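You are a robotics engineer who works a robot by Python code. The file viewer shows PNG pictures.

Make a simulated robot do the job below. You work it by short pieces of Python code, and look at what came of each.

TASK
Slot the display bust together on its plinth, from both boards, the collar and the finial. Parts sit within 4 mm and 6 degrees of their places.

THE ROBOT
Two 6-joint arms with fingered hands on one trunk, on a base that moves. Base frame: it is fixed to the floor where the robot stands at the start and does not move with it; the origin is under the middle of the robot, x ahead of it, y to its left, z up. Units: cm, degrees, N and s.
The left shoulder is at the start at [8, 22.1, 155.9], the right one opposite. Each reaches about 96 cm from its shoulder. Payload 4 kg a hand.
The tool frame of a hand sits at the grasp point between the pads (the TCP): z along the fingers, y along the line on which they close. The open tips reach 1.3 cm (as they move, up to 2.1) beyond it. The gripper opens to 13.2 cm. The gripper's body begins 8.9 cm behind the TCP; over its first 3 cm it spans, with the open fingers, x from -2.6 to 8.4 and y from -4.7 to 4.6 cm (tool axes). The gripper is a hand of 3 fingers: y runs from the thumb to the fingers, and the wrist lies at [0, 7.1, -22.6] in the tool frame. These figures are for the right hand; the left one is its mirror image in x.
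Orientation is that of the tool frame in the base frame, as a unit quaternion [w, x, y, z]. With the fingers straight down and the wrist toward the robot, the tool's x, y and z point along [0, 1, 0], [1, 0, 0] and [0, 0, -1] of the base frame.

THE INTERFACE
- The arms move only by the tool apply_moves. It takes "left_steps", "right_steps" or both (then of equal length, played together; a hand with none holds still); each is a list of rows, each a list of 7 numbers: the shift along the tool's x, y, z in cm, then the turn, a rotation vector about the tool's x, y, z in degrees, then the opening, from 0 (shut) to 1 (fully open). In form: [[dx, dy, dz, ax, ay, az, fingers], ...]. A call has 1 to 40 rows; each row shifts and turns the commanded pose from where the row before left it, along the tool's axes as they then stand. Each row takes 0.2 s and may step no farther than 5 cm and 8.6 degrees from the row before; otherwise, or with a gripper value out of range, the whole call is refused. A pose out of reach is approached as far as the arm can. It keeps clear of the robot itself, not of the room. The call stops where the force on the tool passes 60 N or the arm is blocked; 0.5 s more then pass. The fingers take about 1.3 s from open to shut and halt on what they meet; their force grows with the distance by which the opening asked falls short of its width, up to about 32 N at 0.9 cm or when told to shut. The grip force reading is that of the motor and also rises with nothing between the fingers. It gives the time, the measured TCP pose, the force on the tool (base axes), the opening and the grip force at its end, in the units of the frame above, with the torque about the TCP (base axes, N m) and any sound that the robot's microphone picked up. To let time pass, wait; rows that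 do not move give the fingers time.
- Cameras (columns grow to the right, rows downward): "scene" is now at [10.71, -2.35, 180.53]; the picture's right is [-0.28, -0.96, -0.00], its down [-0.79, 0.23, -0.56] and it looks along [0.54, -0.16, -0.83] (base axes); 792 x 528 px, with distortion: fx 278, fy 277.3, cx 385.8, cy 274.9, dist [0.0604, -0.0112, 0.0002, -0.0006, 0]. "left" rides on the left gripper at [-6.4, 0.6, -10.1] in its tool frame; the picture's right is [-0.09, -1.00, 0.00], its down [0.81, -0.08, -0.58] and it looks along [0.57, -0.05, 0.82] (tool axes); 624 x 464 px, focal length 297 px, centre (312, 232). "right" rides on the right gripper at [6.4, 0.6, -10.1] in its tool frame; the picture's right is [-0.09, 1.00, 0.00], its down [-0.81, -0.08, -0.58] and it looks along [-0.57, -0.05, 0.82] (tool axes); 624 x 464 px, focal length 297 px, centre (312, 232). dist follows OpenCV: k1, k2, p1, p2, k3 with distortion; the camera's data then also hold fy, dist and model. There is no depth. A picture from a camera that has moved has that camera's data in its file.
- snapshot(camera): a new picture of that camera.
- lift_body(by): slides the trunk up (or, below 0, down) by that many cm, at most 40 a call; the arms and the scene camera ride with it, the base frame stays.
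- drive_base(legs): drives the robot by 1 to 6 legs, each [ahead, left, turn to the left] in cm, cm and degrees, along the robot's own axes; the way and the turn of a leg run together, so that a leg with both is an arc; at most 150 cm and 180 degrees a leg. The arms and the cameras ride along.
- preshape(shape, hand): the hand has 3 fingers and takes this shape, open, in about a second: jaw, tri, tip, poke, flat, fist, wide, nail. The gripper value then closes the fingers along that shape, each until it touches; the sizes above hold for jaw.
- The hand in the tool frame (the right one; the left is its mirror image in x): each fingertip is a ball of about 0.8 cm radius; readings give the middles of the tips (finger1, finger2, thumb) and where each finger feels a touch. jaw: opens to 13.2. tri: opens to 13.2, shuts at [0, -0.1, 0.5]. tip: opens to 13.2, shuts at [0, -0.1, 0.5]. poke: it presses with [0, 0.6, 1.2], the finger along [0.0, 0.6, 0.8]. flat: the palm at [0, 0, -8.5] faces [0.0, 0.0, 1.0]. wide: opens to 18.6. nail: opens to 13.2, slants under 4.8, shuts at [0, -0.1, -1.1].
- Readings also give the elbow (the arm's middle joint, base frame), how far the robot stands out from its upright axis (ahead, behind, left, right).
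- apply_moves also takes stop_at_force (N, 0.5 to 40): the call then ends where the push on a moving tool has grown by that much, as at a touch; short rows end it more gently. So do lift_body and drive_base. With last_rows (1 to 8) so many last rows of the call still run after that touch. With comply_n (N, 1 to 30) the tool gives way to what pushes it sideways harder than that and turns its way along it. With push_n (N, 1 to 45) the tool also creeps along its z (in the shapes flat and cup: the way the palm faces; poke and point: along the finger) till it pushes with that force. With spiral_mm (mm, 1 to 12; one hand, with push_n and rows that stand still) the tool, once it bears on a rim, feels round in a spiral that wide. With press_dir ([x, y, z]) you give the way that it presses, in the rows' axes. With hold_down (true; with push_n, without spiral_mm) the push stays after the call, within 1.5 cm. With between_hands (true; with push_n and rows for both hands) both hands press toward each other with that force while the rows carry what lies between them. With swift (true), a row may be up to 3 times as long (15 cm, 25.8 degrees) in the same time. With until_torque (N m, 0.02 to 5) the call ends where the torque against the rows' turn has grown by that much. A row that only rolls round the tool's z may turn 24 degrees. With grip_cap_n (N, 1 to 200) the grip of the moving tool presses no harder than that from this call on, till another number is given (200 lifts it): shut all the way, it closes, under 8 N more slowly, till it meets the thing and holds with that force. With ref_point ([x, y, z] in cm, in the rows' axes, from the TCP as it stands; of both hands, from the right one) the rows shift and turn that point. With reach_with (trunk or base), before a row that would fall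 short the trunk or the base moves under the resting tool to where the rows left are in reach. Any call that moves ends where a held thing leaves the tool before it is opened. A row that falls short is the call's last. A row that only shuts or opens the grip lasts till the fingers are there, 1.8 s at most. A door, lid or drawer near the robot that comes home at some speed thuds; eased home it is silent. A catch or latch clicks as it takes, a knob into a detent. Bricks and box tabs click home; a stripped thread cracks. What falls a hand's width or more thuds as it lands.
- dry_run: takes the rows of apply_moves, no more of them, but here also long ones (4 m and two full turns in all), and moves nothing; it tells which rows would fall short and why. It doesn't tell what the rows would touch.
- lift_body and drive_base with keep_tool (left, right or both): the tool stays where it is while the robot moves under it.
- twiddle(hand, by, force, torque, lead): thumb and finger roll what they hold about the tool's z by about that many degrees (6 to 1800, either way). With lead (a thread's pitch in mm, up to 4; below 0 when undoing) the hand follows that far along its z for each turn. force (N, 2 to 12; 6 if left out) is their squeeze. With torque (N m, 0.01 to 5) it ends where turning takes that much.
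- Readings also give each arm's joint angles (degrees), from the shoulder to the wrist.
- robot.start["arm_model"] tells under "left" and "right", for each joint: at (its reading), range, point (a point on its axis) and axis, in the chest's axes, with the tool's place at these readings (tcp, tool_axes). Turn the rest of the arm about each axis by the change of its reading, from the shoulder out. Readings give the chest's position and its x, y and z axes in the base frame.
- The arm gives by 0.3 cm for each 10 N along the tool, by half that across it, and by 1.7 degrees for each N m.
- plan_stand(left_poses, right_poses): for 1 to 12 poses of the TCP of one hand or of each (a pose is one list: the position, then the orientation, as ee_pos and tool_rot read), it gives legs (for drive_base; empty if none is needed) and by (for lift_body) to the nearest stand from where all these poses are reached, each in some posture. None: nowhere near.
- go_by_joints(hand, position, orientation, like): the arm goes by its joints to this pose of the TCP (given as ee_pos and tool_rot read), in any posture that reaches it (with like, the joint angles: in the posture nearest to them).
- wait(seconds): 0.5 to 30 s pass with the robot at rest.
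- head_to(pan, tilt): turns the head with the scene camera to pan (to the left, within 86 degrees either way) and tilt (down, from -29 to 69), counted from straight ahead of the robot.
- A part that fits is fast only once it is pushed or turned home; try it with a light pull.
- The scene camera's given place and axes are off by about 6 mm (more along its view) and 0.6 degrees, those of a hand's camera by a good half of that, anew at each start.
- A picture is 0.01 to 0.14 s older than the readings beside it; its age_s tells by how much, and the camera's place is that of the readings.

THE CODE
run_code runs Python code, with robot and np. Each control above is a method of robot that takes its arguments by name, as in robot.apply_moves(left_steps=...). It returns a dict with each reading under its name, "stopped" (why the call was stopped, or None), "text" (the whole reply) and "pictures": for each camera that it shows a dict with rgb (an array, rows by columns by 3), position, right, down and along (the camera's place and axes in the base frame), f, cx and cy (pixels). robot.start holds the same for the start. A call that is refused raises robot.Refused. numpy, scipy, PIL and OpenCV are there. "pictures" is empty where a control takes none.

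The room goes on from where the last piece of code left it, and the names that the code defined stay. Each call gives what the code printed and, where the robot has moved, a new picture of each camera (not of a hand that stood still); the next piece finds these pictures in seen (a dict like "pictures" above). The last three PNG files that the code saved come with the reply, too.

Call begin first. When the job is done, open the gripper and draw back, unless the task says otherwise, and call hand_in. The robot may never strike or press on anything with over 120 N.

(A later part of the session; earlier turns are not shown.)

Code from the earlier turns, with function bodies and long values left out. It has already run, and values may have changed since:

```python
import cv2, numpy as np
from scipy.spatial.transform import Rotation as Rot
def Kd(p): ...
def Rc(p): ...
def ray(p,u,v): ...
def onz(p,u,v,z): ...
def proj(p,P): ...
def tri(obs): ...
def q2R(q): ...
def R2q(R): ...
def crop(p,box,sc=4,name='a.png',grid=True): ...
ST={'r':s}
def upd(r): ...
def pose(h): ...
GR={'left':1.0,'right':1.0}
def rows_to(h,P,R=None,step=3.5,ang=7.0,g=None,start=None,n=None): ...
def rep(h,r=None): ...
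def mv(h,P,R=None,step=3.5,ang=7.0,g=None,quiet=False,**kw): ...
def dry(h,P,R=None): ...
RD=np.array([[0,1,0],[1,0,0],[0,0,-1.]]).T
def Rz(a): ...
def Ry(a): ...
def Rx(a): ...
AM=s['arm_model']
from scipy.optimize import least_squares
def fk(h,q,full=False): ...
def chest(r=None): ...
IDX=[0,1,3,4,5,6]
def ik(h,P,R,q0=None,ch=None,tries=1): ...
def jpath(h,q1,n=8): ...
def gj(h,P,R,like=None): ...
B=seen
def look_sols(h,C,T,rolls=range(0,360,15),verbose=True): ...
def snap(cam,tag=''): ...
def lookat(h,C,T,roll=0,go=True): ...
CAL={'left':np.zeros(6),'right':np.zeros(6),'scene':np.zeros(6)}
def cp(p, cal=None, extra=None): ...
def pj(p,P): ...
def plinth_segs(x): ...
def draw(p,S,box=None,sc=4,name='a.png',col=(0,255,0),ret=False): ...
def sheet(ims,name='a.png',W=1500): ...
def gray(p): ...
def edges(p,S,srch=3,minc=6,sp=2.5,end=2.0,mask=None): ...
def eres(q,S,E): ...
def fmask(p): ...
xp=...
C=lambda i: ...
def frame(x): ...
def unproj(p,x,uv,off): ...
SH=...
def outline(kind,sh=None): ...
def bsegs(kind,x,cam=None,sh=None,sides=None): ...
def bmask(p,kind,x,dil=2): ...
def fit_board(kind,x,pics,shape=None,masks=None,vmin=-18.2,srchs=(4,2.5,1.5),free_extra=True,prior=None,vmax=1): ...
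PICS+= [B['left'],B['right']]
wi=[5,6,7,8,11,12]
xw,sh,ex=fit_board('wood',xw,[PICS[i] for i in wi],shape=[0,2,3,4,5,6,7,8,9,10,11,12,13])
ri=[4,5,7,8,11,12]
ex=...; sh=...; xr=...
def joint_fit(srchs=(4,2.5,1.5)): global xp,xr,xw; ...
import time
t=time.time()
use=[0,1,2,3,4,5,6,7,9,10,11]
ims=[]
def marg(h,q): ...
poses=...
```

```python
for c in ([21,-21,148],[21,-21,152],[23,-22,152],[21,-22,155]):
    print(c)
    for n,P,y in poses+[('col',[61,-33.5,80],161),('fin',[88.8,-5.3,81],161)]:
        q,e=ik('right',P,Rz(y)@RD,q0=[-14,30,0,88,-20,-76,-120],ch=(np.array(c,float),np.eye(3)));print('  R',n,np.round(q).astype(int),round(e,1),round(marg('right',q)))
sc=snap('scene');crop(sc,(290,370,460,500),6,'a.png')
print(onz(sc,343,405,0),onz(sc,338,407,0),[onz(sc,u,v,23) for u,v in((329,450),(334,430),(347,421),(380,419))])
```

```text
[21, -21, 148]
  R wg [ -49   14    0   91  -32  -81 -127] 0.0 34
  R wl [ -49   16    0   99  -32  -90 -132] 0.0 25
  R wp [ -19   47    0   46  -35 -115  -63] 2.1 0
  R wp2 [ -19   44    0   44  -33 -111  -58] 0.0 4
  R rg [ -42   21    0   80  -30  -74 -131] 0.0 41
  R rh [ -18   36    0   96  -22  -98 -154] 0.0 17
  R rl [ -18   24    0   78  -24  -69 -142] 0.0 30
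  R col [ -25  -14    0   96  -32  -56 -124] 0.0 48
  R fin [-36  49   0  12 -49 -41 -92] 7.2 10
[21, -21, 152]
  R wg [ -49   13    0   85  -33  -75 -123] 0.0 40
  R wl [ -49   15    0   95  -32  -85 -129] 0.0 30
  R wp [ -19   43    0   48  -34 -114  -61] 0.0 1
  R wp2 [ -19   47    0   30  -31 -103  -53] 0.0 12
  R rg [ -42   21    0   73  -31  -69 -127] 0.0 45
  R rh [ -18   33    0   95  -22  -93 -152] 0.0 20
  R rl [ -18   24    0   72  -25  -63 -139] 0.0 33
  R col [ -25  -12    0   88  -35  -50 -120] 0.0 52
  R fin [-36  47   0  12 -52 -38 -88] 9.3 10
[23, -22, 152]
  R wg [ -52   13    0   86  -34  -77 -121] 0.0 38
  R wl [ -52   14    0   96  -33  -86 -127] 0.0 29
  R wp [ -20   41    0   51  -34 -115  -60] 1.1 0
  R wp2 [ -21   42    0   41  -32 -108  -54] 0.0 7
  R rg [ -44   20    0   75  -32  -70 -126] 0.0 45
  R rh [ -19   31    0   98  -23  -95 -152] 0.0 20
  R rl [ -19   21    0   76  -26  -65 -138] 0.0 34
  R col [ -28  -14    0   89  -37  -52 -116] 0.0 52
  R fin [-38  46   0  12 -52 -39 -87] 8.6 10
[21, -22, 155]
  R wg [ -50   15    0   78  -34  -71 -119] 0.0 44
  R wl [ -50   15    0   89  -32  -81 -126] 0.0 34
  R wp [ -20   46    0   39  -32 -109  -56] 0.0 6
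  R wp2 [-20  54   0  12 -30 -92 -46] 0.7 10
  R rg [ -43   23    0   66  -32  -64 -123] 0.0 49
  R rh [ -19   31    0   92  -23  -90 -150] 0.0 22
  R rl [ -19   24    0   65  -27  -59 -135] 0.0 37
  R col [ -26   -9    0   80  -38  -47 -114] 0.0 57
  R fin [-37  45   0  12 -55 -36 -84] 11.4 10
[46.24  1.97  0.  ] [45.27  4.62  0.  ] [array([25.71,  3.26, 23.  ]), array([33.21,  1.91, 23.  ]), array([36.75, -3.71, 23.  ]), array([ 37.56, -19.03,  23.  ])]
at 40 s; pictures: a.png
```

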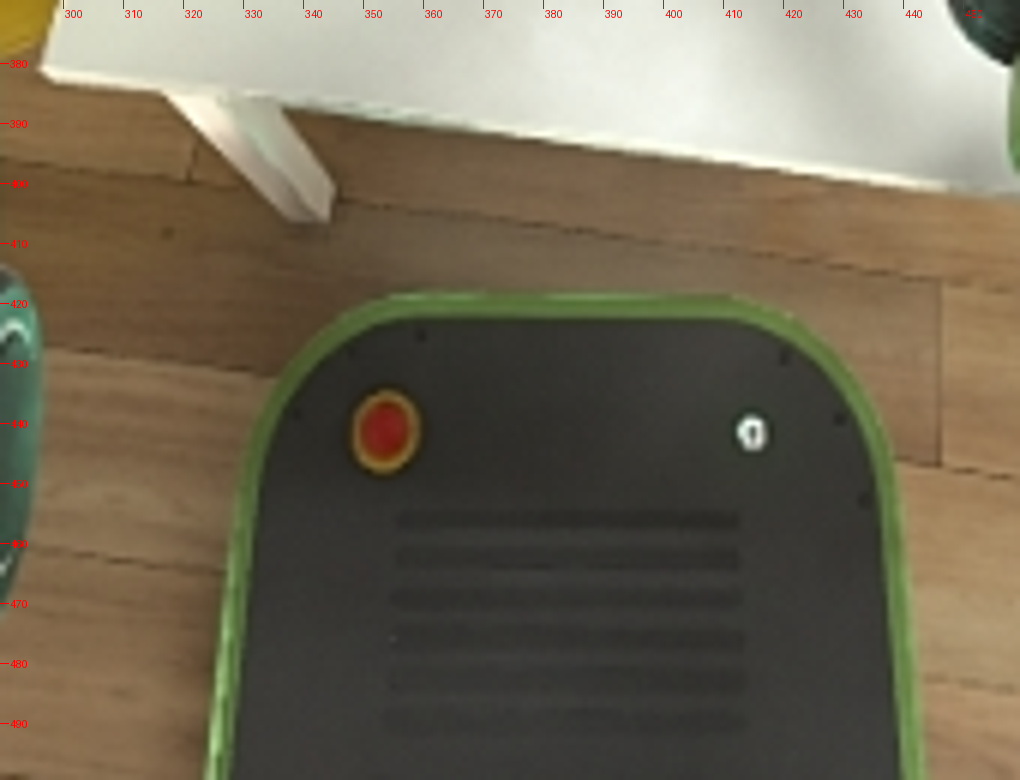

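```python
print(onz(sc,590,420,78),onz(sc,489,426,0),onz(B['scene'],489,426,0))
crop(sc,(430,370,620,460),6,'a.png')
for c in ([20,-40,154],[20,-45,152],[19,-48,152]):
    print(c)
    for n,P,y in poses+[('col',[61,-33.5,80],120),('fin',[88.8,-5.3,81],161)]:
        q,e=ik('left',P,Rz(y)@RD,q0=[-14,30,0,88,1,-76,140],ch=(np.array(c,float),np.eye(3)));print('  L',n,np.round(q).astype(int),round(e,1),round(marg('left',q)))
```

```text
[ 33.8  -80.41  78.  ] [ 36.92 -76.48   0.  ] [ 36.89 -76.45   0.  ]
[20, -40, 154]
  L wg [ 18  -8   0 106  17 -62 153] 0.0 19
  L wl [ 18  -6   0 116  15 -73 157] 0.0 15
  L wp [  -4   38    0   54   39 -101   81] 0.0 14
  L wp2 [ -4  41   0  39  39 -91  73] 0.0 24
  L rg [ 13   3   0  94  14 -60 158] 0.0 14
  L rh [-10  30   0  95   6 -86 172] 0.6 0
  L rl [-10  22   0  70   7 -53 170] 0.0 2
  L col [-18  -6   0  79  36 -47 119] 0.0 53
  L fin [ 15  42   0  12  52 -26 104] 3.4 10
[20, -45, 152]
  L wg [ 26  -5   0 106  21 -68 146] 0.0 26
  L wl [ 26  -2   0 116  20 -79 151] 0.0 21
  L wp [   0   38    0   58   39 -107   79] 0.0 8
  L wp2 [  0  39   0  46  38 -98  72] 0.0 17
  L rg [ 20   6   0  95  18 -65 152] 0.0 20
  L rh [ -5  31   0  98   9 -90 169] 0.0 3
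  L rl [ -5  21   0  75  10 -58 164] 0.0 8
  L col [ -9  -9   0  85  38 -55 112] 0.0 57
  L fin [ 20  44   0  12  51 -30 102] 3.2 10
[19, -48, 152]
  L wg [ 29  -1   0 103  23 -69 143] 0.0 29
  L wl [ 29   1   0 112  22 -79 148] 0.0 24
  L wp [   3   40    0   54   39 -107   76] 0.0 8
  L wp2 [  3  42   0  40  37 -98  69] 0.0 17
  L rg [ 23   9   0  91  20 -65 148] 0.0 24
  L rh [ -1  32   0  96  11 -90 167] 0.0 5
  L rl [ -1  23   0  73  13 -58 160] 0.0 12
  L col [ -3  -8   0  84  39 -59 107] 0.0 56
  L fin [ 22  44   0  12  51 -31 100] 4.6 10
at 40 s; pictures: a.png
```

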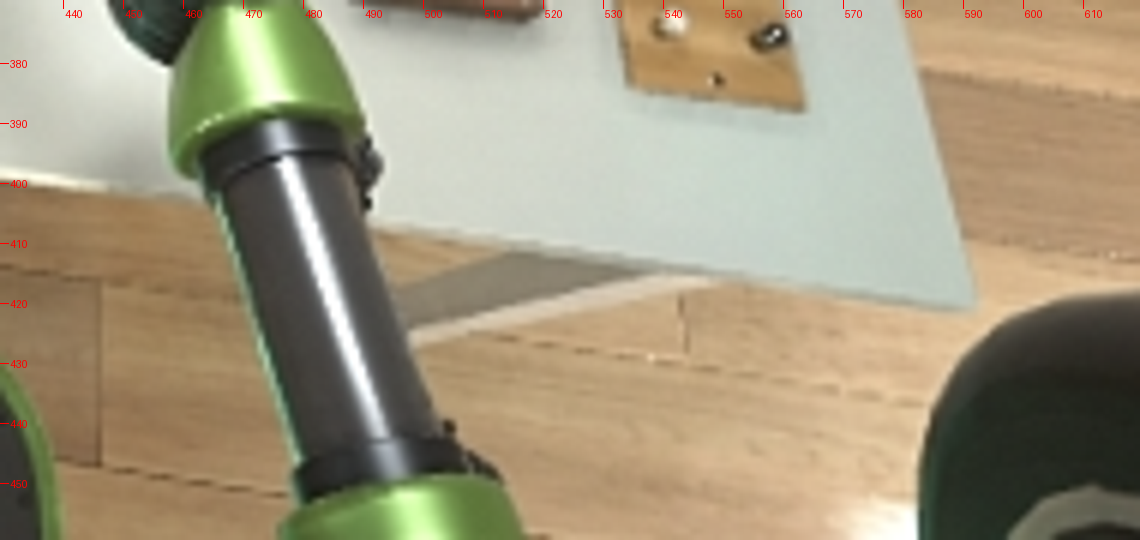

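```python
p,Rr=pose('right')
mv('right',p+[-10,4,2],Rr)
r=upd(robot.lift_body(by=7))
r=upd(robot.drive_base(legs=[[0,-22.5,0],[5,0,0]]));print(r['stopped'],r['robot x, y, heading'],r['chest position']);rep('left');rep('right')
r=upd(robot.head_to(pan=20,tilt=58))
```

```text
right t 41.5 pos [ 57.6  -31.37  98.17] F [-0.4, 0.1, 0.9] M [0.04, 0.02, -0.02] w 13.19 gf 0.0 stop: None
None [19.94, -43.73, 0.5] [19.73, -43.78, 152.84]
left t 46.0 pos [ 69.24 -16.87 113.45] F [0.0, 0.3, -0.4] M [-0.02, 0.02, -0.02] w 13.19 gf 0.1 stop: None
right t 46.0 pos [ 62.45 -53.41 105.04] F [0.1, 0.8, 0.3] M [0.0, 0.03, -0.01] w 13.19 gf 0.0 stop: None
at 47 s; pictures: scene, right, left
```

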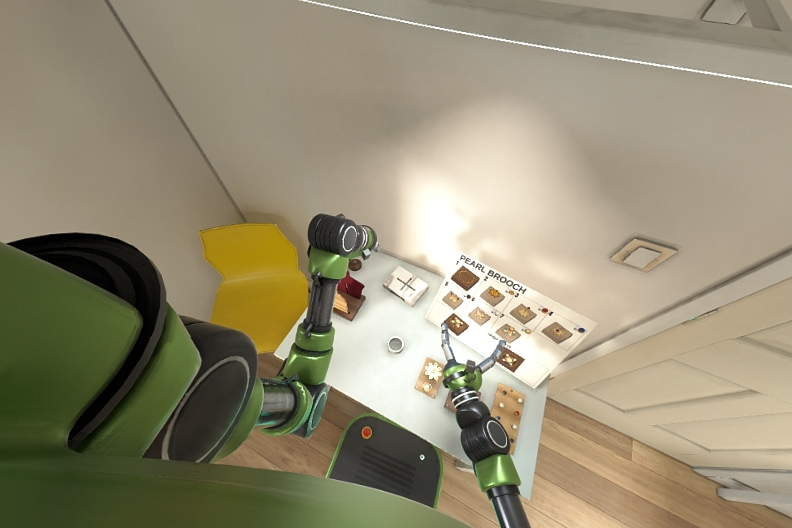

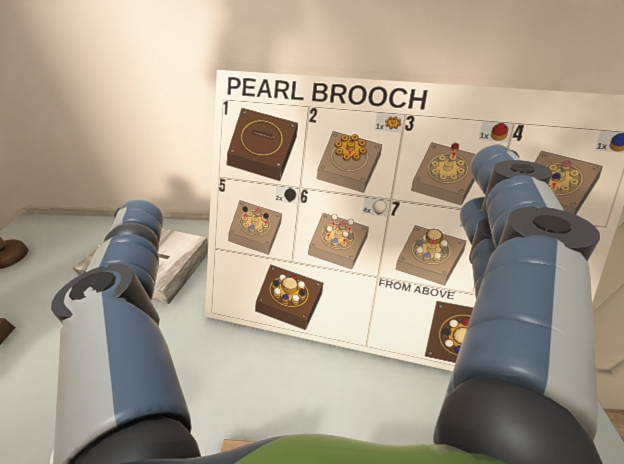

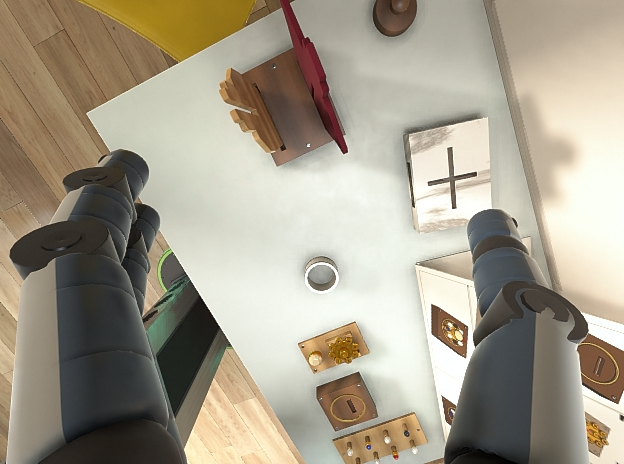

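```python
Rg=Rz(174.2)@RD
dry('left',[66.3,-8.35,105],Rg)
P,R=lookat('right',[60,-42,102],[68,-8,93],go=False)
dry('right',P,R)
```

```text
every row is in reach
left fingertips at the last pose, as now bent (base frame): [[59.0, -6.5, 104.5], [58.8, -8.9, 104.5], [73.7, -9.2, 104.6]]
tcp [ 62.74 -30.46  99.27] z [0.21 0.91 0.35] [ -19.   27.    0.   12.   92. -105.  -67.] 0.34 tips [ 70.06 -31.96 100.09] [ 55.63 -28.05  98.81]
every row is in reach
right fingertips at the last pose, as now bent (base frame): [[69.7, -32.3, 101.3], [70.1, -31.6, 99.1], [55.6, -28.1, 98.8]]
at 47 s; pictures: scene
```

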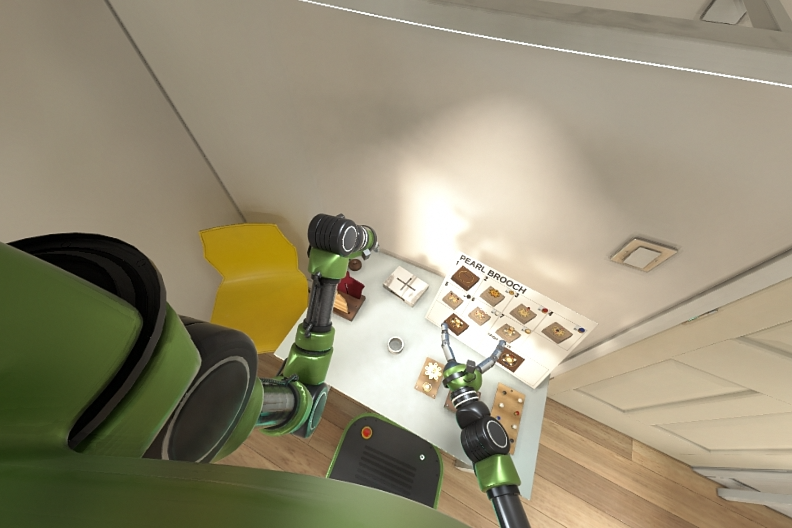

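```python
mv('left',[66.3,-8.35,105],Rg,g=0.3)
P,R=lookat('right',[58,-42,106],[68,-8,94])
r=upd(robot.wait(seconds=.5));print(r['left_fingertips'],r['left_width'],r['left_joint angles'])
pa=snap('left','g0');pb=snap('right','g0')
def both(q,xw_,xr_): return np.concatenate([bsegs('wood',xw_,q['position'])[0],bsegs('red',xr_,q['position'])[0]])
sheet([draw(cp(pa),both(cp(pa),xw,xr),sc=3,ret=True),draw(cp(pb),both(cp(pb),xw,xr),box=(220,60,420,360),sc=3,ret=True)])
```

```text
left t 49.7 pos [ 66.11  -8.55 104.92] F [0.4, -0.1, -0.2] M [-0.02, -0.02, 0.0] w 3.93 gf 0.1 stop: None
tcp [ 61.3  -30.85 102.4 ] z [0.27 0.92 0.28] [-19.   6.   0.  56.  96. -98. -42.] 0.0 tips [ 68.55 -32.69 103.2 ] [ 54.33 -28.09 101.88]
right t 52.8 pos [ 61.24 -30.81 102.49] F [-0.5, -0.7, -0.5] M [0.02, 0.01, -0.01] w 13.19 gf 0.1 stop: None
[[-1.14, 2.73, 0.57], [1.13, 2.81, 0.43], [0.02, -2.92, 0.45]] 4.0 [23.7, -2.8, 0.0, 120.2, 18.8, -81.8, 153.7]
at 53 s; pictures: scene, right, left, a.png
```

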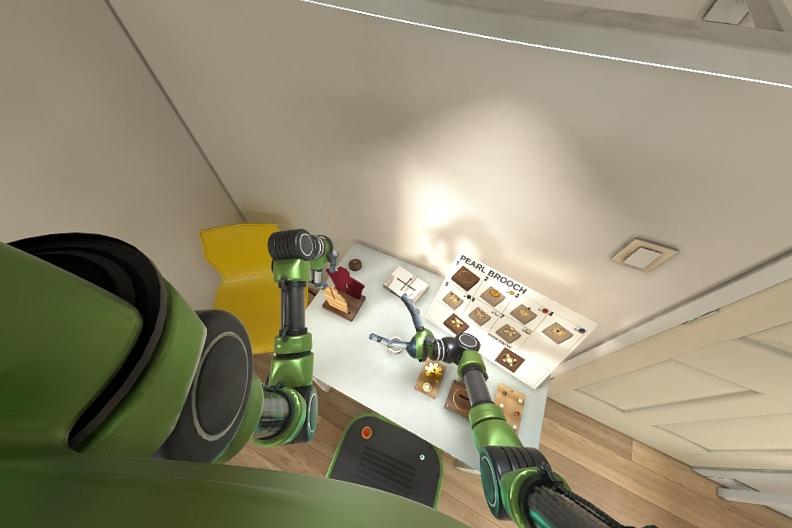

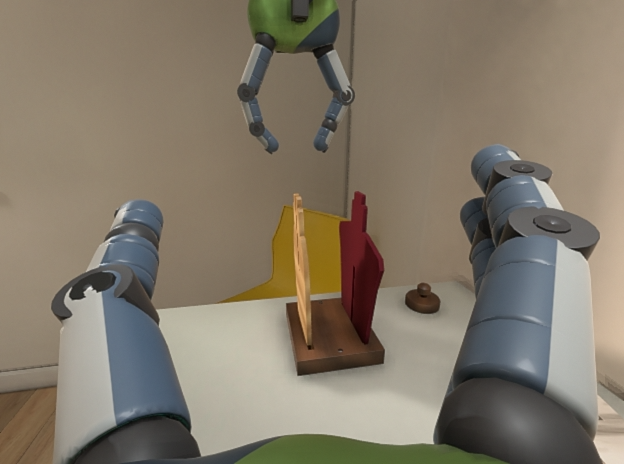

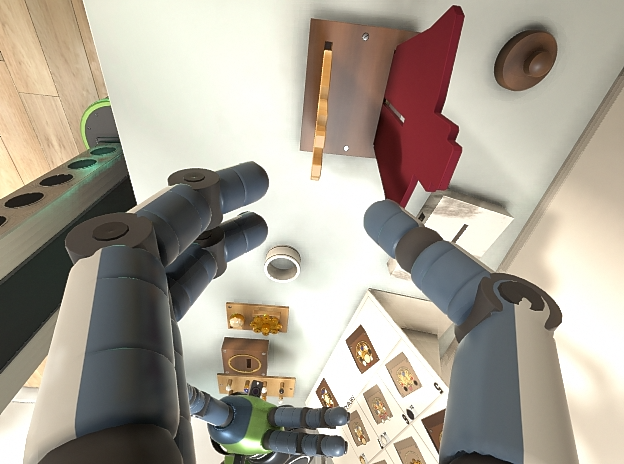

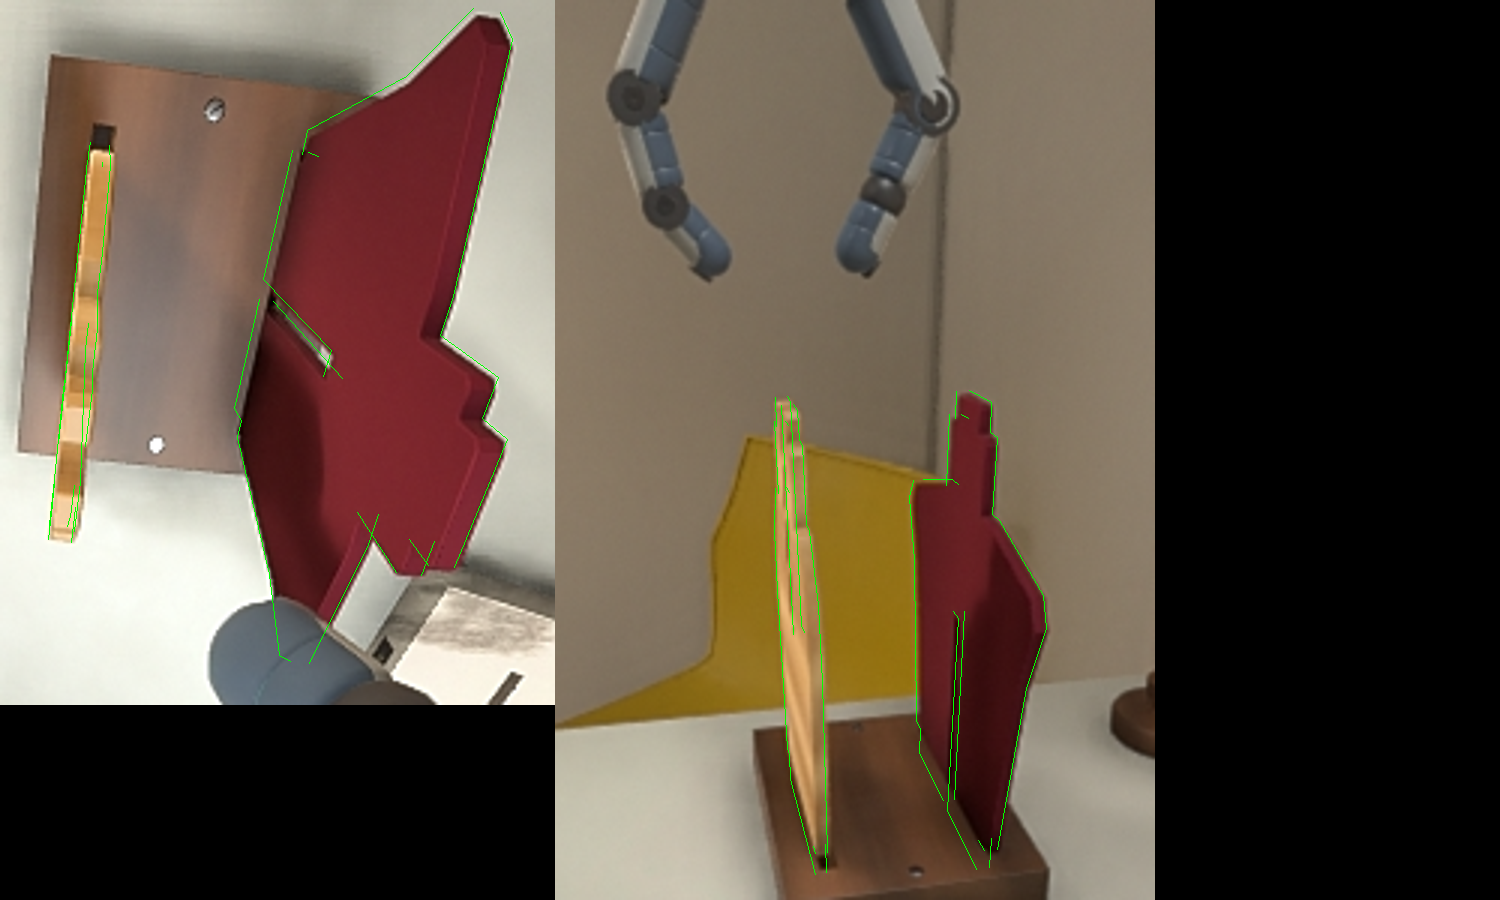

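```python
mv('left',[66.4,-8.36,101],Rg,g=0.17,step=1)
r=upd(robot.wait(seconds=.5))
mv('left',[66.4,-8.36,93.6],Rg,step=1,stop_at_force=4)
pb=snap('right','g1');crop(pb,(220,120,420,360),4,'a.png')
```

```text
left t 54.5 pos [ 66.31  -8.28 101.12] F [-0.1, 0.3, -0.4] M [0.0, -0.01, 0.02] w 2.08 gf 0.0 stop: None
left t 58.6 pos [66.46 -8.41 93.54] F [0.8, 0.8, 0.2] M [0.01, 0.03, 0.04] w 2.08 gf 0.1 stop: None
at 59 s; pictures: scene, left, a.png
```

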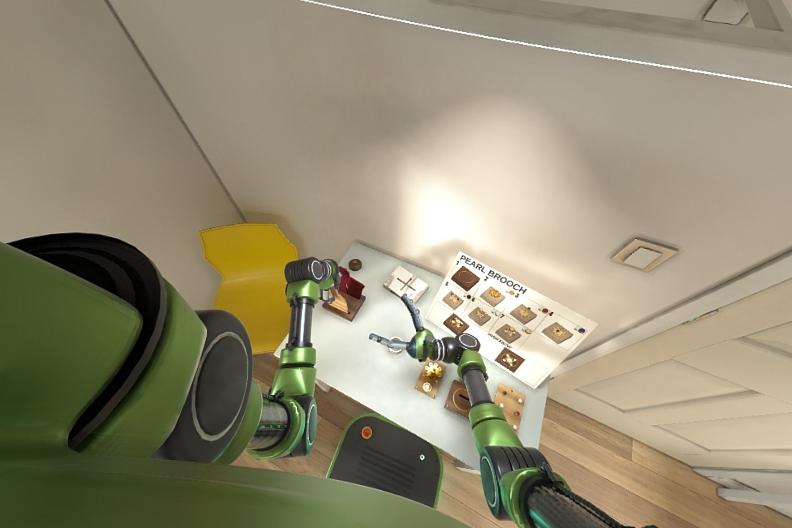

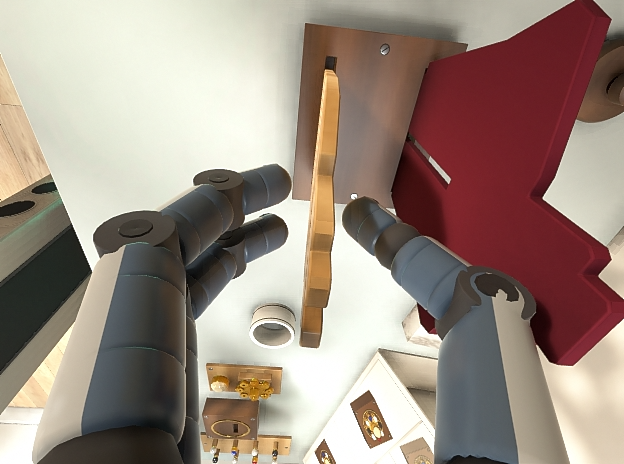

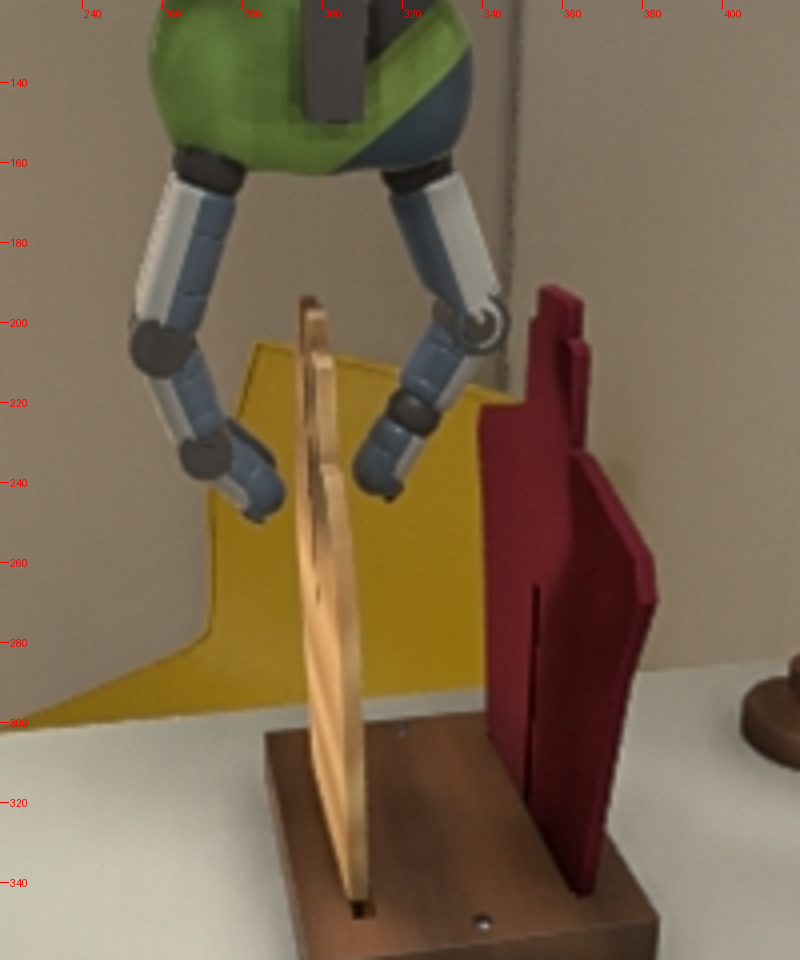

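```python
def grip(h,g,n=1,**kw):
    GR[h]=g;r=upd(robot.apply_moves(**{h+'_steps':[[0,0,0,0,0,0,g]]*n},**kw));rep(h);print(r[h+'_fingertips'],{k:v for k,v in r.items() if 'touch' in k or 'sound' in k});return r
def rel(h,d,rot=(0,0,0),n=None,step=1.0,quiet=False,**kw):
    # shift d (base axes) and turn rot (base axes, deg) of the commanded pose
    p,R=pose(h);R2=Rot.from_rotvec(np.radians(rot)).as_matrix()@R
    rows=rows_to(h,p+np.array(d,float),R2,step=step,ang=3,n=n)
    r=upd(robot.apply_moves(**{h+'_steps':rows},**kw))
    if not quiet: rep(h)
    return r
rel('left',[.15,0,0])
r=grip('left',0,3,grip_cap_n=24)
print(r['text'])
```

```text
left t 59.2 pos [66.56 -8.22 93.43] F [-0.1, 0.4, 0.8] M [0.01, 0.01, 0.0] w 2.08 gf 0.1 stop: None
left t 60.7 pos [66.57 -8.2  93.38] F [0.1, -0.1, -0.1] M [0.0, 0.05, -0.01] w 0.16 gf 23.5 stop: None
[[-1.19, 0.9, 0.5], [1.15, 0.9, 0.49], [0.0, -0.77, 0.34]] {'left_touch': [[-1.16, 0.4, 0.52], [1.06, 0.39, 0.42], [-0.07, -0.18, 0.34]]}
time_s: 60.7
left_ee_pos: [66.57, -8.2, 93.38]
left_tool_rot: [0.0, -0.67, 0.742, 0.003]
left_ft_force: [0.1, -0.1, -0.1]
left_mean force: [-0.02, 0.22, 0.23]
left_moment: [0.0, 0.05, -0.01]
left_width: 0.16
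left_finger_force: 23.5
left_shape: jaw
left_fingertips: [[-1.19, 0.9, 0.5], [1.15, 0.9, 0.49], [0.0, -0.77, 0.34]]
left_touch: [[-1.16, 0.4, 0.52], [1.06, 0.39, 0.42], [-0.07, -0.18, 0.34]]
left_joint angles: [23.6, -5.7, 0.0, 103.6, 20.5, -63.3, 146.7]
left_elbow: [27.87, -21.43, 115.06]
right_ee_pos: [61.32, -30.75, 102.4]
right_tool_rot: [-0.449, 0.464, 0.379, 0.663]
right_ft_force: [0.0, -0.1, 0.4]
right_mean force: [-0.05, -0.1, -0.02]
right_moment: [0.02, -0.04, 0.02]
right_width: 13.19
right_finger_force: 0.1
right_shape: jaw
right_fingertips: [[1.23, 7.33, 0.52], [-1.18, 7.44, 0.44], [0.01, -7.53, 0.34]]
right_joint angles: [-19.6, 5.1, 0.0, 57.4, 96.5, -97.8, -41.4]
right_elbow: [34.76, -63.68, 116.0]
left joints allow a turn about the tool's z of: [90.0, -20.0]
trunk travel left (down, up): [-78.1, 5.9]
robot x, y, heading: [19.95, -43.74, 0.5]
stands out: [52.3, 29.0, 44.3, 31.1]
chest position: [20.29, -43.74, 152.76]
chest axes: [[1.0, 0.0036, -0.0017], [-0.0036, 1.0, -0.0006], [0.0017, 0.0006, 1.0]]
head pan, tilt: [19.9, 58.0]
at 61 s; pictures: scene, left
```

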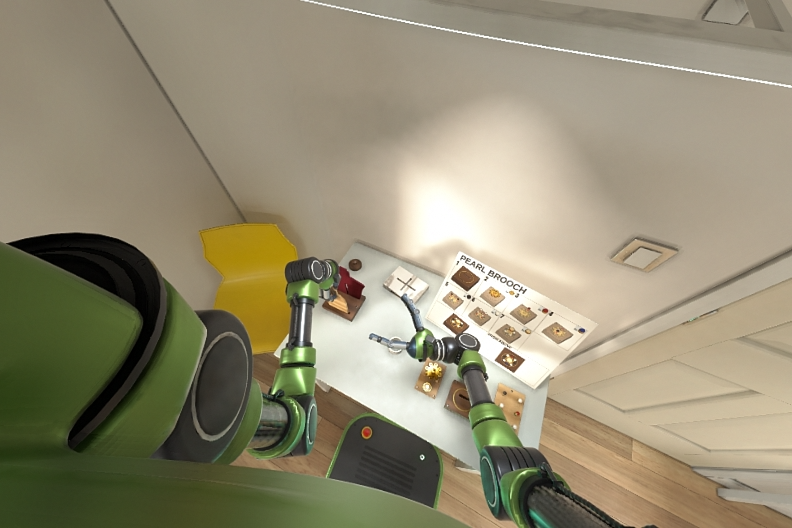

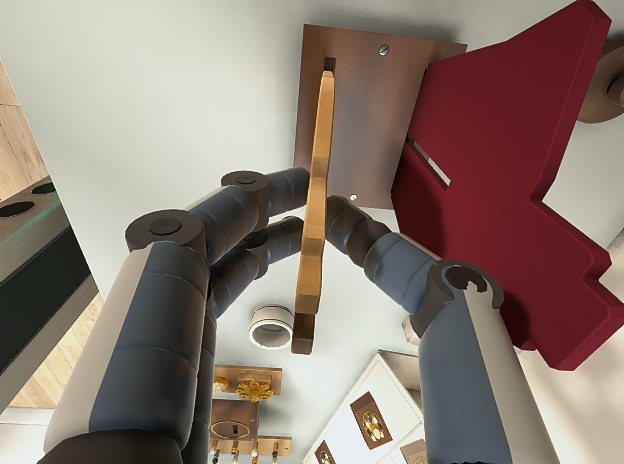

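```python
rel('left',[.2,0,0])
rel('left',[0,0,5],step=.7,stop_at_force=8)
r=upd(robot.wait(seconds=1));print(r['left_mean force'],r['left_touch'],r['left_fingertips'])
pa=snap('left','w1');pb=snap('right','w1');crop(pb,(220,120,420,380),4,'a.png')
```

```text
left t 61.3 pos [66.79 -8.49 93.48] F [-0.5, 0.3, 0.5] M [-0.01, 0.02, -0.02] w 0.16 gf 24.1 stop: None
left t 64.0 pos [66.91 -8.52 98.39] F [0.4, 0.1, -0.6] M [0.01, -0.01, -0.02] w 0.16 gf 23.9 stop: None
[0.04, -0.05, -0.77] [[-1.22, 0.35, 0.45], [1.15, 0.34, 0.44], [-0.06, -0.23, 0.41]] [[-1.19, 0.9, 0.5], [1.15, 0.9, 0.49], [0.0, -0.77, 0.34]]
at 65 s; pictures: scene, left, a.png
```

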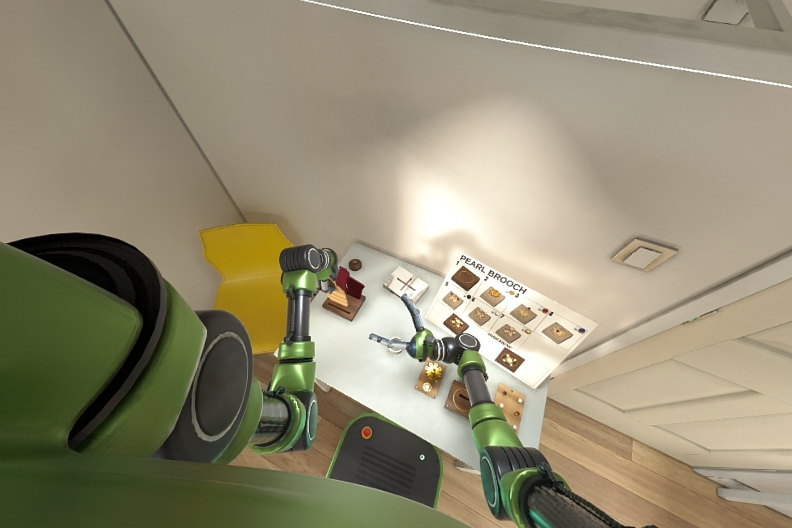

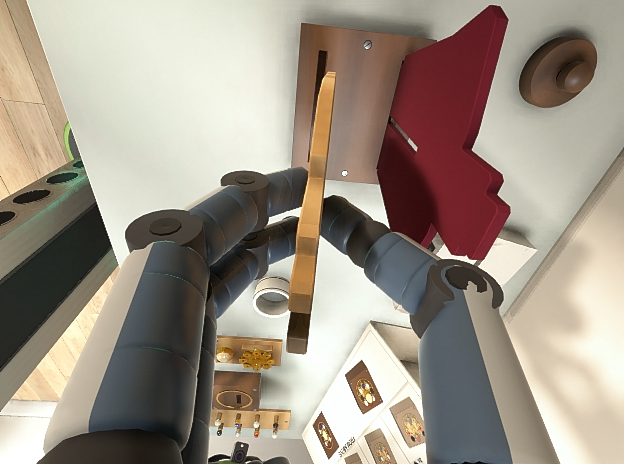

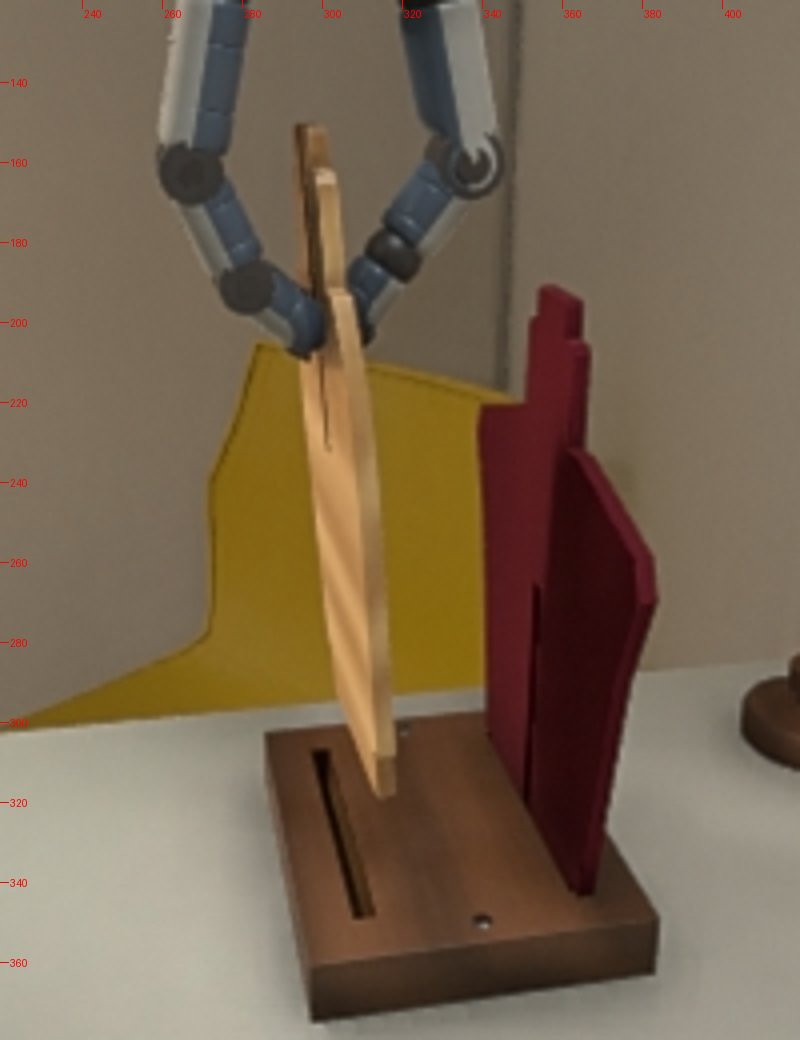

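```python
def tipmask(p,h,r=None,rad=1.3):
    # mask of the other hand's (or own) closed fingers
    r=r or ST['r'];P,R=np.array(r[h+'_ee_pos']),q2R(r[h+'_tool_rot']);m=np.zeros(p['rgb'].shape[:2],np.uint8);q=cp(p)
    for t in r[h+'_fingertips']:
        t=np.array(t);k=np.array([t[0],np.sign(t[1])*(3.9+.3*abs(t[1])),-4.3]);b=np.array([t[0],np.sign(t[1])*3,-9])
        for a_,b_ in((t,k),(k,b)):
            for s_ in np.linspace(0,1,6):
                X=P+R@(a_+(b_-a_)*s_);d=(X-q['position'])@q['along']
                if d>1:
                    uv=pj(q,X)[0];cv2.circle(m,(int(uv[0]),int(uv[1])),int(rad*q['f']/d),1,-1)
    return m
_fm=fmask
def fmask(p):
    return p['fm'].copy() if 'fm' in p else _fm(p)
pa['fm']=tipmask(pa,'left',rad=1.05)
x1,_,ex=fit_board('wood',[66.3,-8.45,103.35,-5.8,-6,0],[pa,pb],masks=[None,tipmask(pb,'left')],vmin=-21,free_extra=False,srchs=(5,3,1.5))
sheet([draw(cp(p),bsegs('wood',x1,cp(p)['position'])[0],sc=3,ret=True) for p in(pa,pb)])
for nm,obs in dict(bl=[(10,358,298),(1,371.5,341),(2-2,350,310)]).items(): print(nm,tri([(C(i),u,v) for i,u,v in obs]))
print([onz(sc,u,v,78) for u,v in((435,293),(556,324))])
print(tri([(sc,457,215),(C(0),559,179)]),onz(sc,600,242,104))
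```

```text
wood [ 66.44  -7.54 104.23  -3.98  -4.58  -0.37] med 0.59 [261, 130]
bl (array([ 75.66, -40.29,  78.09]), array([0.02, 0.01, 0.03]))
[array([ 74.8 , -40.04,  78.  ]), array([ 62.93, -80.57,  78.  ])]
(array([ 90.29, -44.76, 103.63]), array([0.3, 0.3])) [ 78.3  -84.66 104.  ]
at 65 s; pictures: a.png
```

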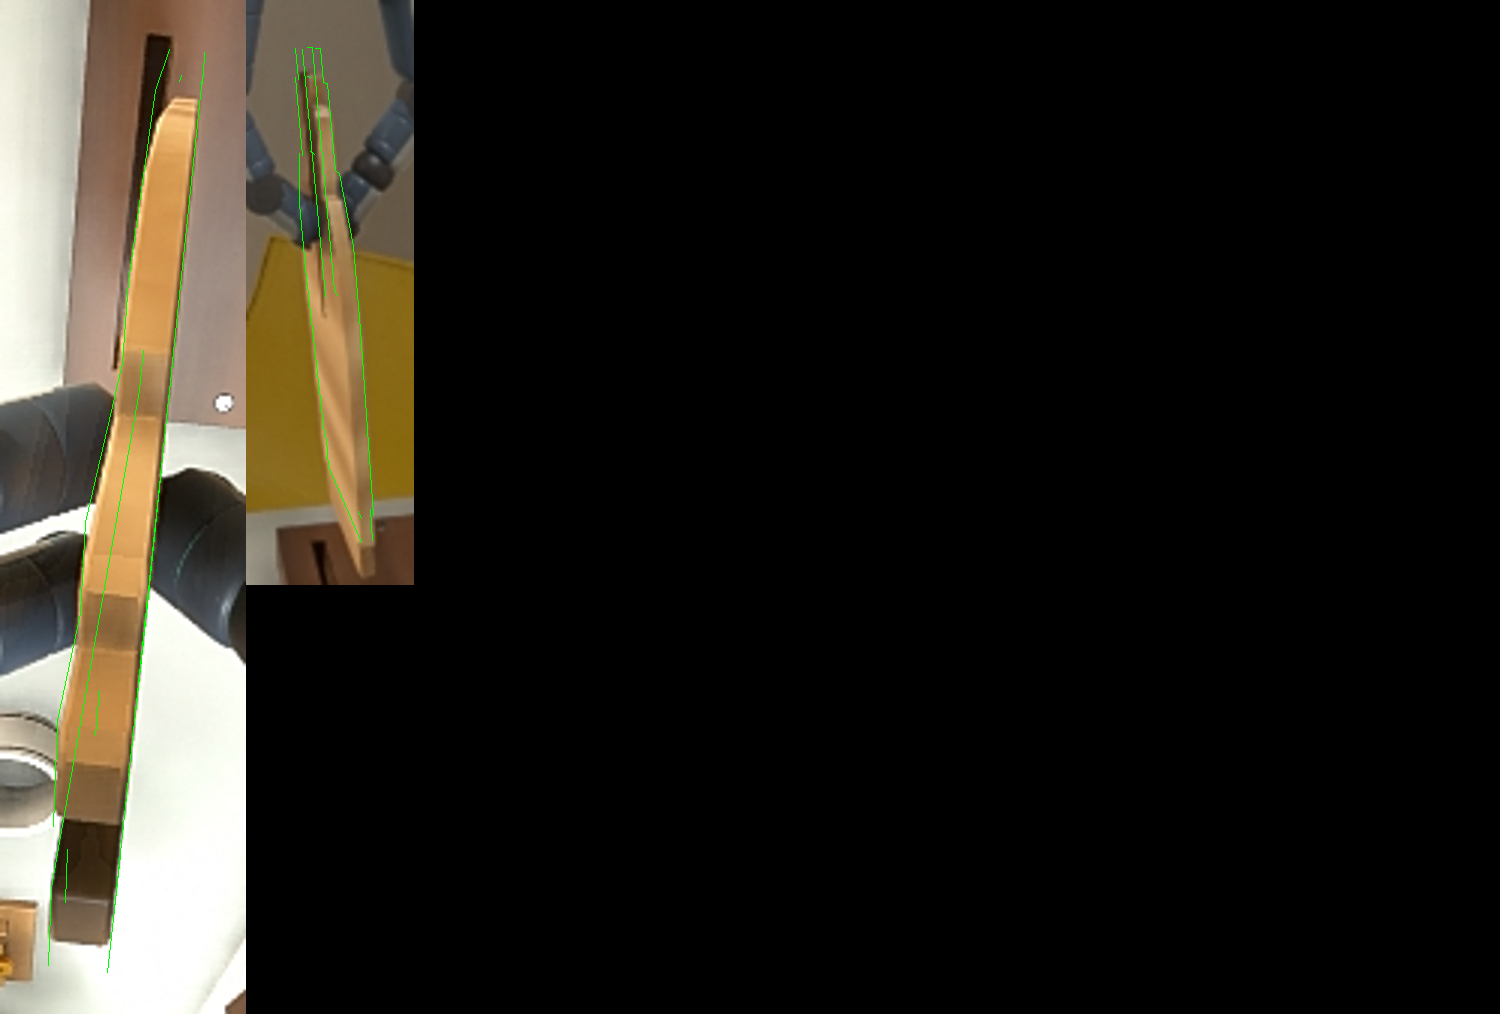

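```python
P,R=lookat('right',[55,-52,104],[78,-27,91])
mv('left',[66.5,-8.5,101],Rg,step=1.5)
mv('left',[66.5,-24,101],Rz(160)@RD,step=2,ang=4)
dry('left',[78,-27,101],Rz(110)@RD)
print(ST['r']['left_joint angles'],ST['r']['left_touch'])
```

```text
tcp [ 62.79 -43.57  99.95] z [0.66 0.71 0.25] [ -2. -10.   0.  70.  99. -89. -43.] 0.0 tips [ 68.49 -48.4  100.74] [ 57.74 -38.03  99.4 ]
right t 66.5 pos [ 62.83 -43.67 100.01] F [-0.1, -0.1, -0.6] M [-0.01, 0.02, -0.01] w 13.19 gf 0.1 stop: None
left t 67.5 pos [ 66.47  -8.34 101.14] F [0.2, 1.2, -0.6] M [-0.05, -0.02, 0.03] w 0.23 gf 23.8 stop: None
left t 69.7 pos [ 66.55 -23.92 100.95] F [-0.4, 0.7, -0.7] M [-0.01, 0.01, -0.03] w 0.22 gf 24.1 stop: None
every row is in reach
left fingertips at the last pose, as now bent (base frame): [[78.7, -25.8, 100.6], [76.4, -26.6, 100.6], [78.1, -27.7, 100.8]]
[-0.1, -8.1, 0.0, 118.4, 13.3, -72.4, 160.2] [[-1.26, 0.45, 0.42], [1.08, 0.34, 0.41], [-0.1, -0.15, 0.38]]
at 70 s; pictures: scene, right, left
```

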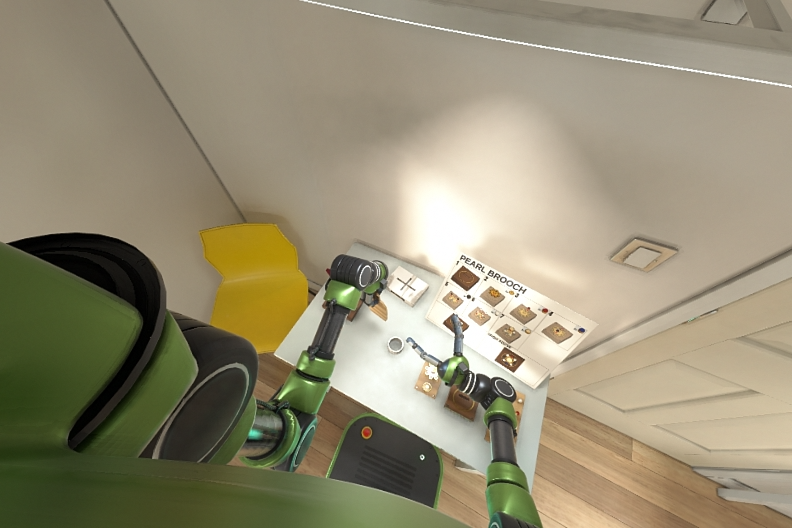

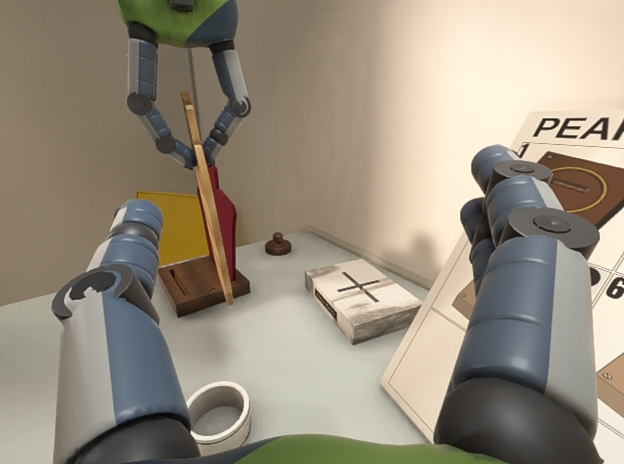

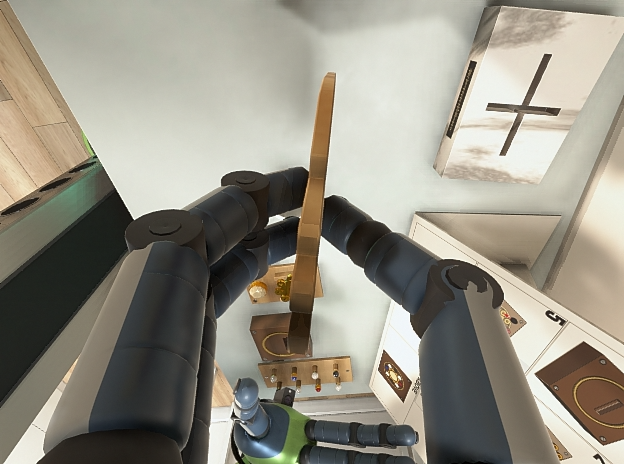

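```python
HP=[]  # pictures of the held part, with the holding hand's pose
def hsnap(cam,hold='left',tag=''):
    p=snap(cam,tag);r=ST['r']
    if cam==hold: p['fm']=tipmask(p,hold,rad=1.05)
    else: p['fm']=_fm(p)|tipmask(p,hold,rad=1.15)
    p['hp']=pose(hold);p['extra']=np.zeros(6);HP.append(p);return p
hsnap('right');hsnap('left')
mv('left',[74,-28,101],Rz(110)@RD,step=2,ang=5)
hsnap('right');hsnap('left')
mv('left',[80,-28,101],Rz(80)@RD,step=2,ang=5)
pb=hsnap('right');pa=hsnap('left');crop(pb,(220,80,420,330),4,'a.png');print(ST['r']['left_joint angles'])
```

```text
left t 72.2 pos [ 73.96 -28.02 101.06] F [0.7, 0.4, -0.9] M [-0.02, -0.01, 0.01] w 0.22 gf 23.9 stop: None
left t 74.0 pos [ 79.8  -28.19 100.97] F [-0.5, -0.1, 0.5] M [0.0, 0.02, 0.02] w 0.16 gf 23.8 stop: None
[0.3, 24.1, 0.0, 78.1, 41.0, -106.0, 89.9]
at 74 s; pictures: scene, left, a.png
```

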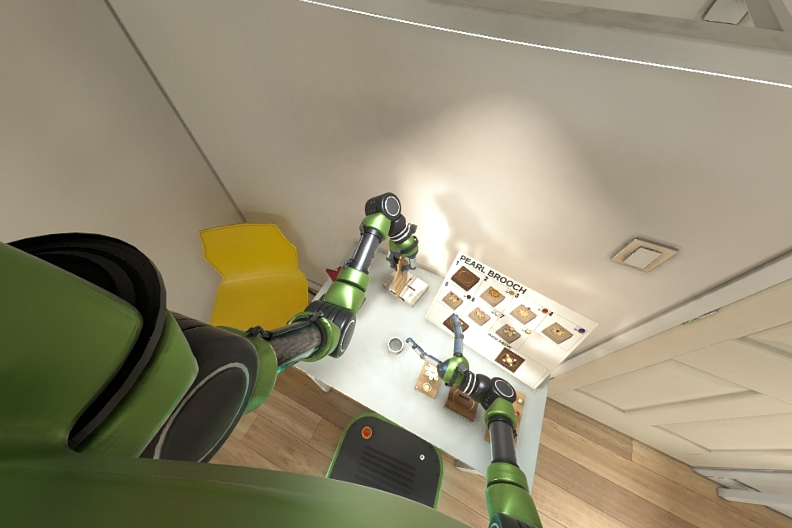

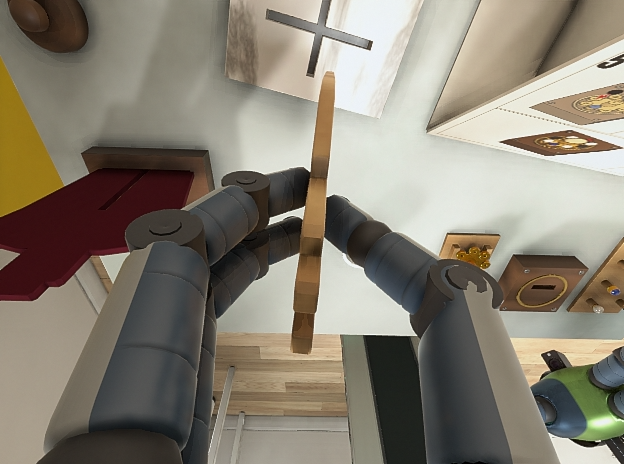

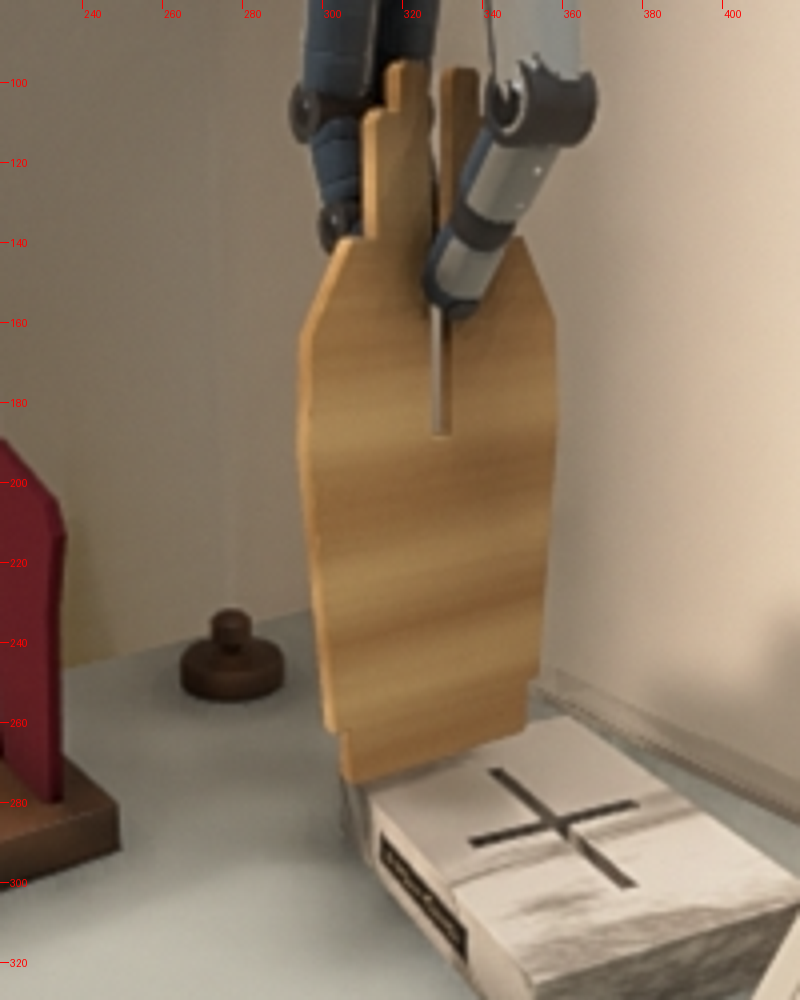

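```python
RG0=Rz(180)@RD
def mount(h):
    L=[p for p in PICS if p['cam']==h and 'tR' in p]
    return np.mean([p['tR'].T@(p['position']-p['tp']) for p in L],0),Rot.from_matrix([p['tR'].T@Rc(p).T for p in L]).mean().as_matrix()
MT={h:mount(h) for h in('left','right')};print(MT['left'][0],MT['right'][0])
def toH(p,hold='left'):
    P,R=p['hp'];H=R@RG0.T;q=dict(p);gray(p);q['g']=p['g']
    if p['cam']==hold:
        q['position']=RG0@MT[hold][0];q['right'],q['down'],q['along']=(RG0@MT[hold][1]).T
    else:
        q['position']=H.T@(p['position']-P);q['right'],q['down'],q['along']=(H.T@Rc(p).T).T
    q['extra']=np.zeros(6);return q
def x2T(x):
    o,R=frame(x);T=np.eye(4);T[:3,:3]=R;T[:3,3]=o;return T
def T2x(T):
    a=Rot.from_matrix(T[:3,:3]).as_euler('ZYX',degrees=True);return np.r_[T[:3,3],a]
def HT(P,R):
    T=np.eye(4);T[:3,:3]=R@RG0.T;T[:3,3]=P;return T
Hs=[toH(p) for p in HP]
xh=np.array([-.55,0,4.95,0,-5,0])
xh,sh,ex=fit_board('wood',xh,Hs,shape=[0,1,14,15,13],vmin=-21,srchs=(4,2.5,1.5));print(sh,np.array(ex))
sh0=SH['wood'].copy();SH['wood']=sh
sheet([draw(cp(p,None,e),bsegs('wood',xh,cp(p)['position'])[0],sc=3,ret=True) for p,e in zip(Hs,ex)])
```

```text
[ -6.39   0.75 -10.14] [  6.47   0.53 -10.1 ]
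wood [-0.52  0.17  4.75  1.97 -4.62 -1.49] med 0.37 [208, 218, 194, 215, 168, 96]
[  4.01 -18.34   4.6  -10.03   4.4   -6.85   3.01  -4.39   2.2   -1.2    1.39   0.35  -9.93   0.3    3.49 -20.1 ] [[ 0.1  -0.    0.    0.    0.   -0.46]
 [ 0.01 -0.39 -0.    0.    0.   -0.  ]
 [ 0.   -0.01  0.14  0.   -0.    0.01]
 [-0.01 -0.33  0.01  0.    0.01  0.03]
 [ 0.    0.06 -0.   -0.01  0.    0.  ]
 [-0.03  0.01 -0.    0.   -0.01 -0.41]]
at 74 s; pictures: a.png
```

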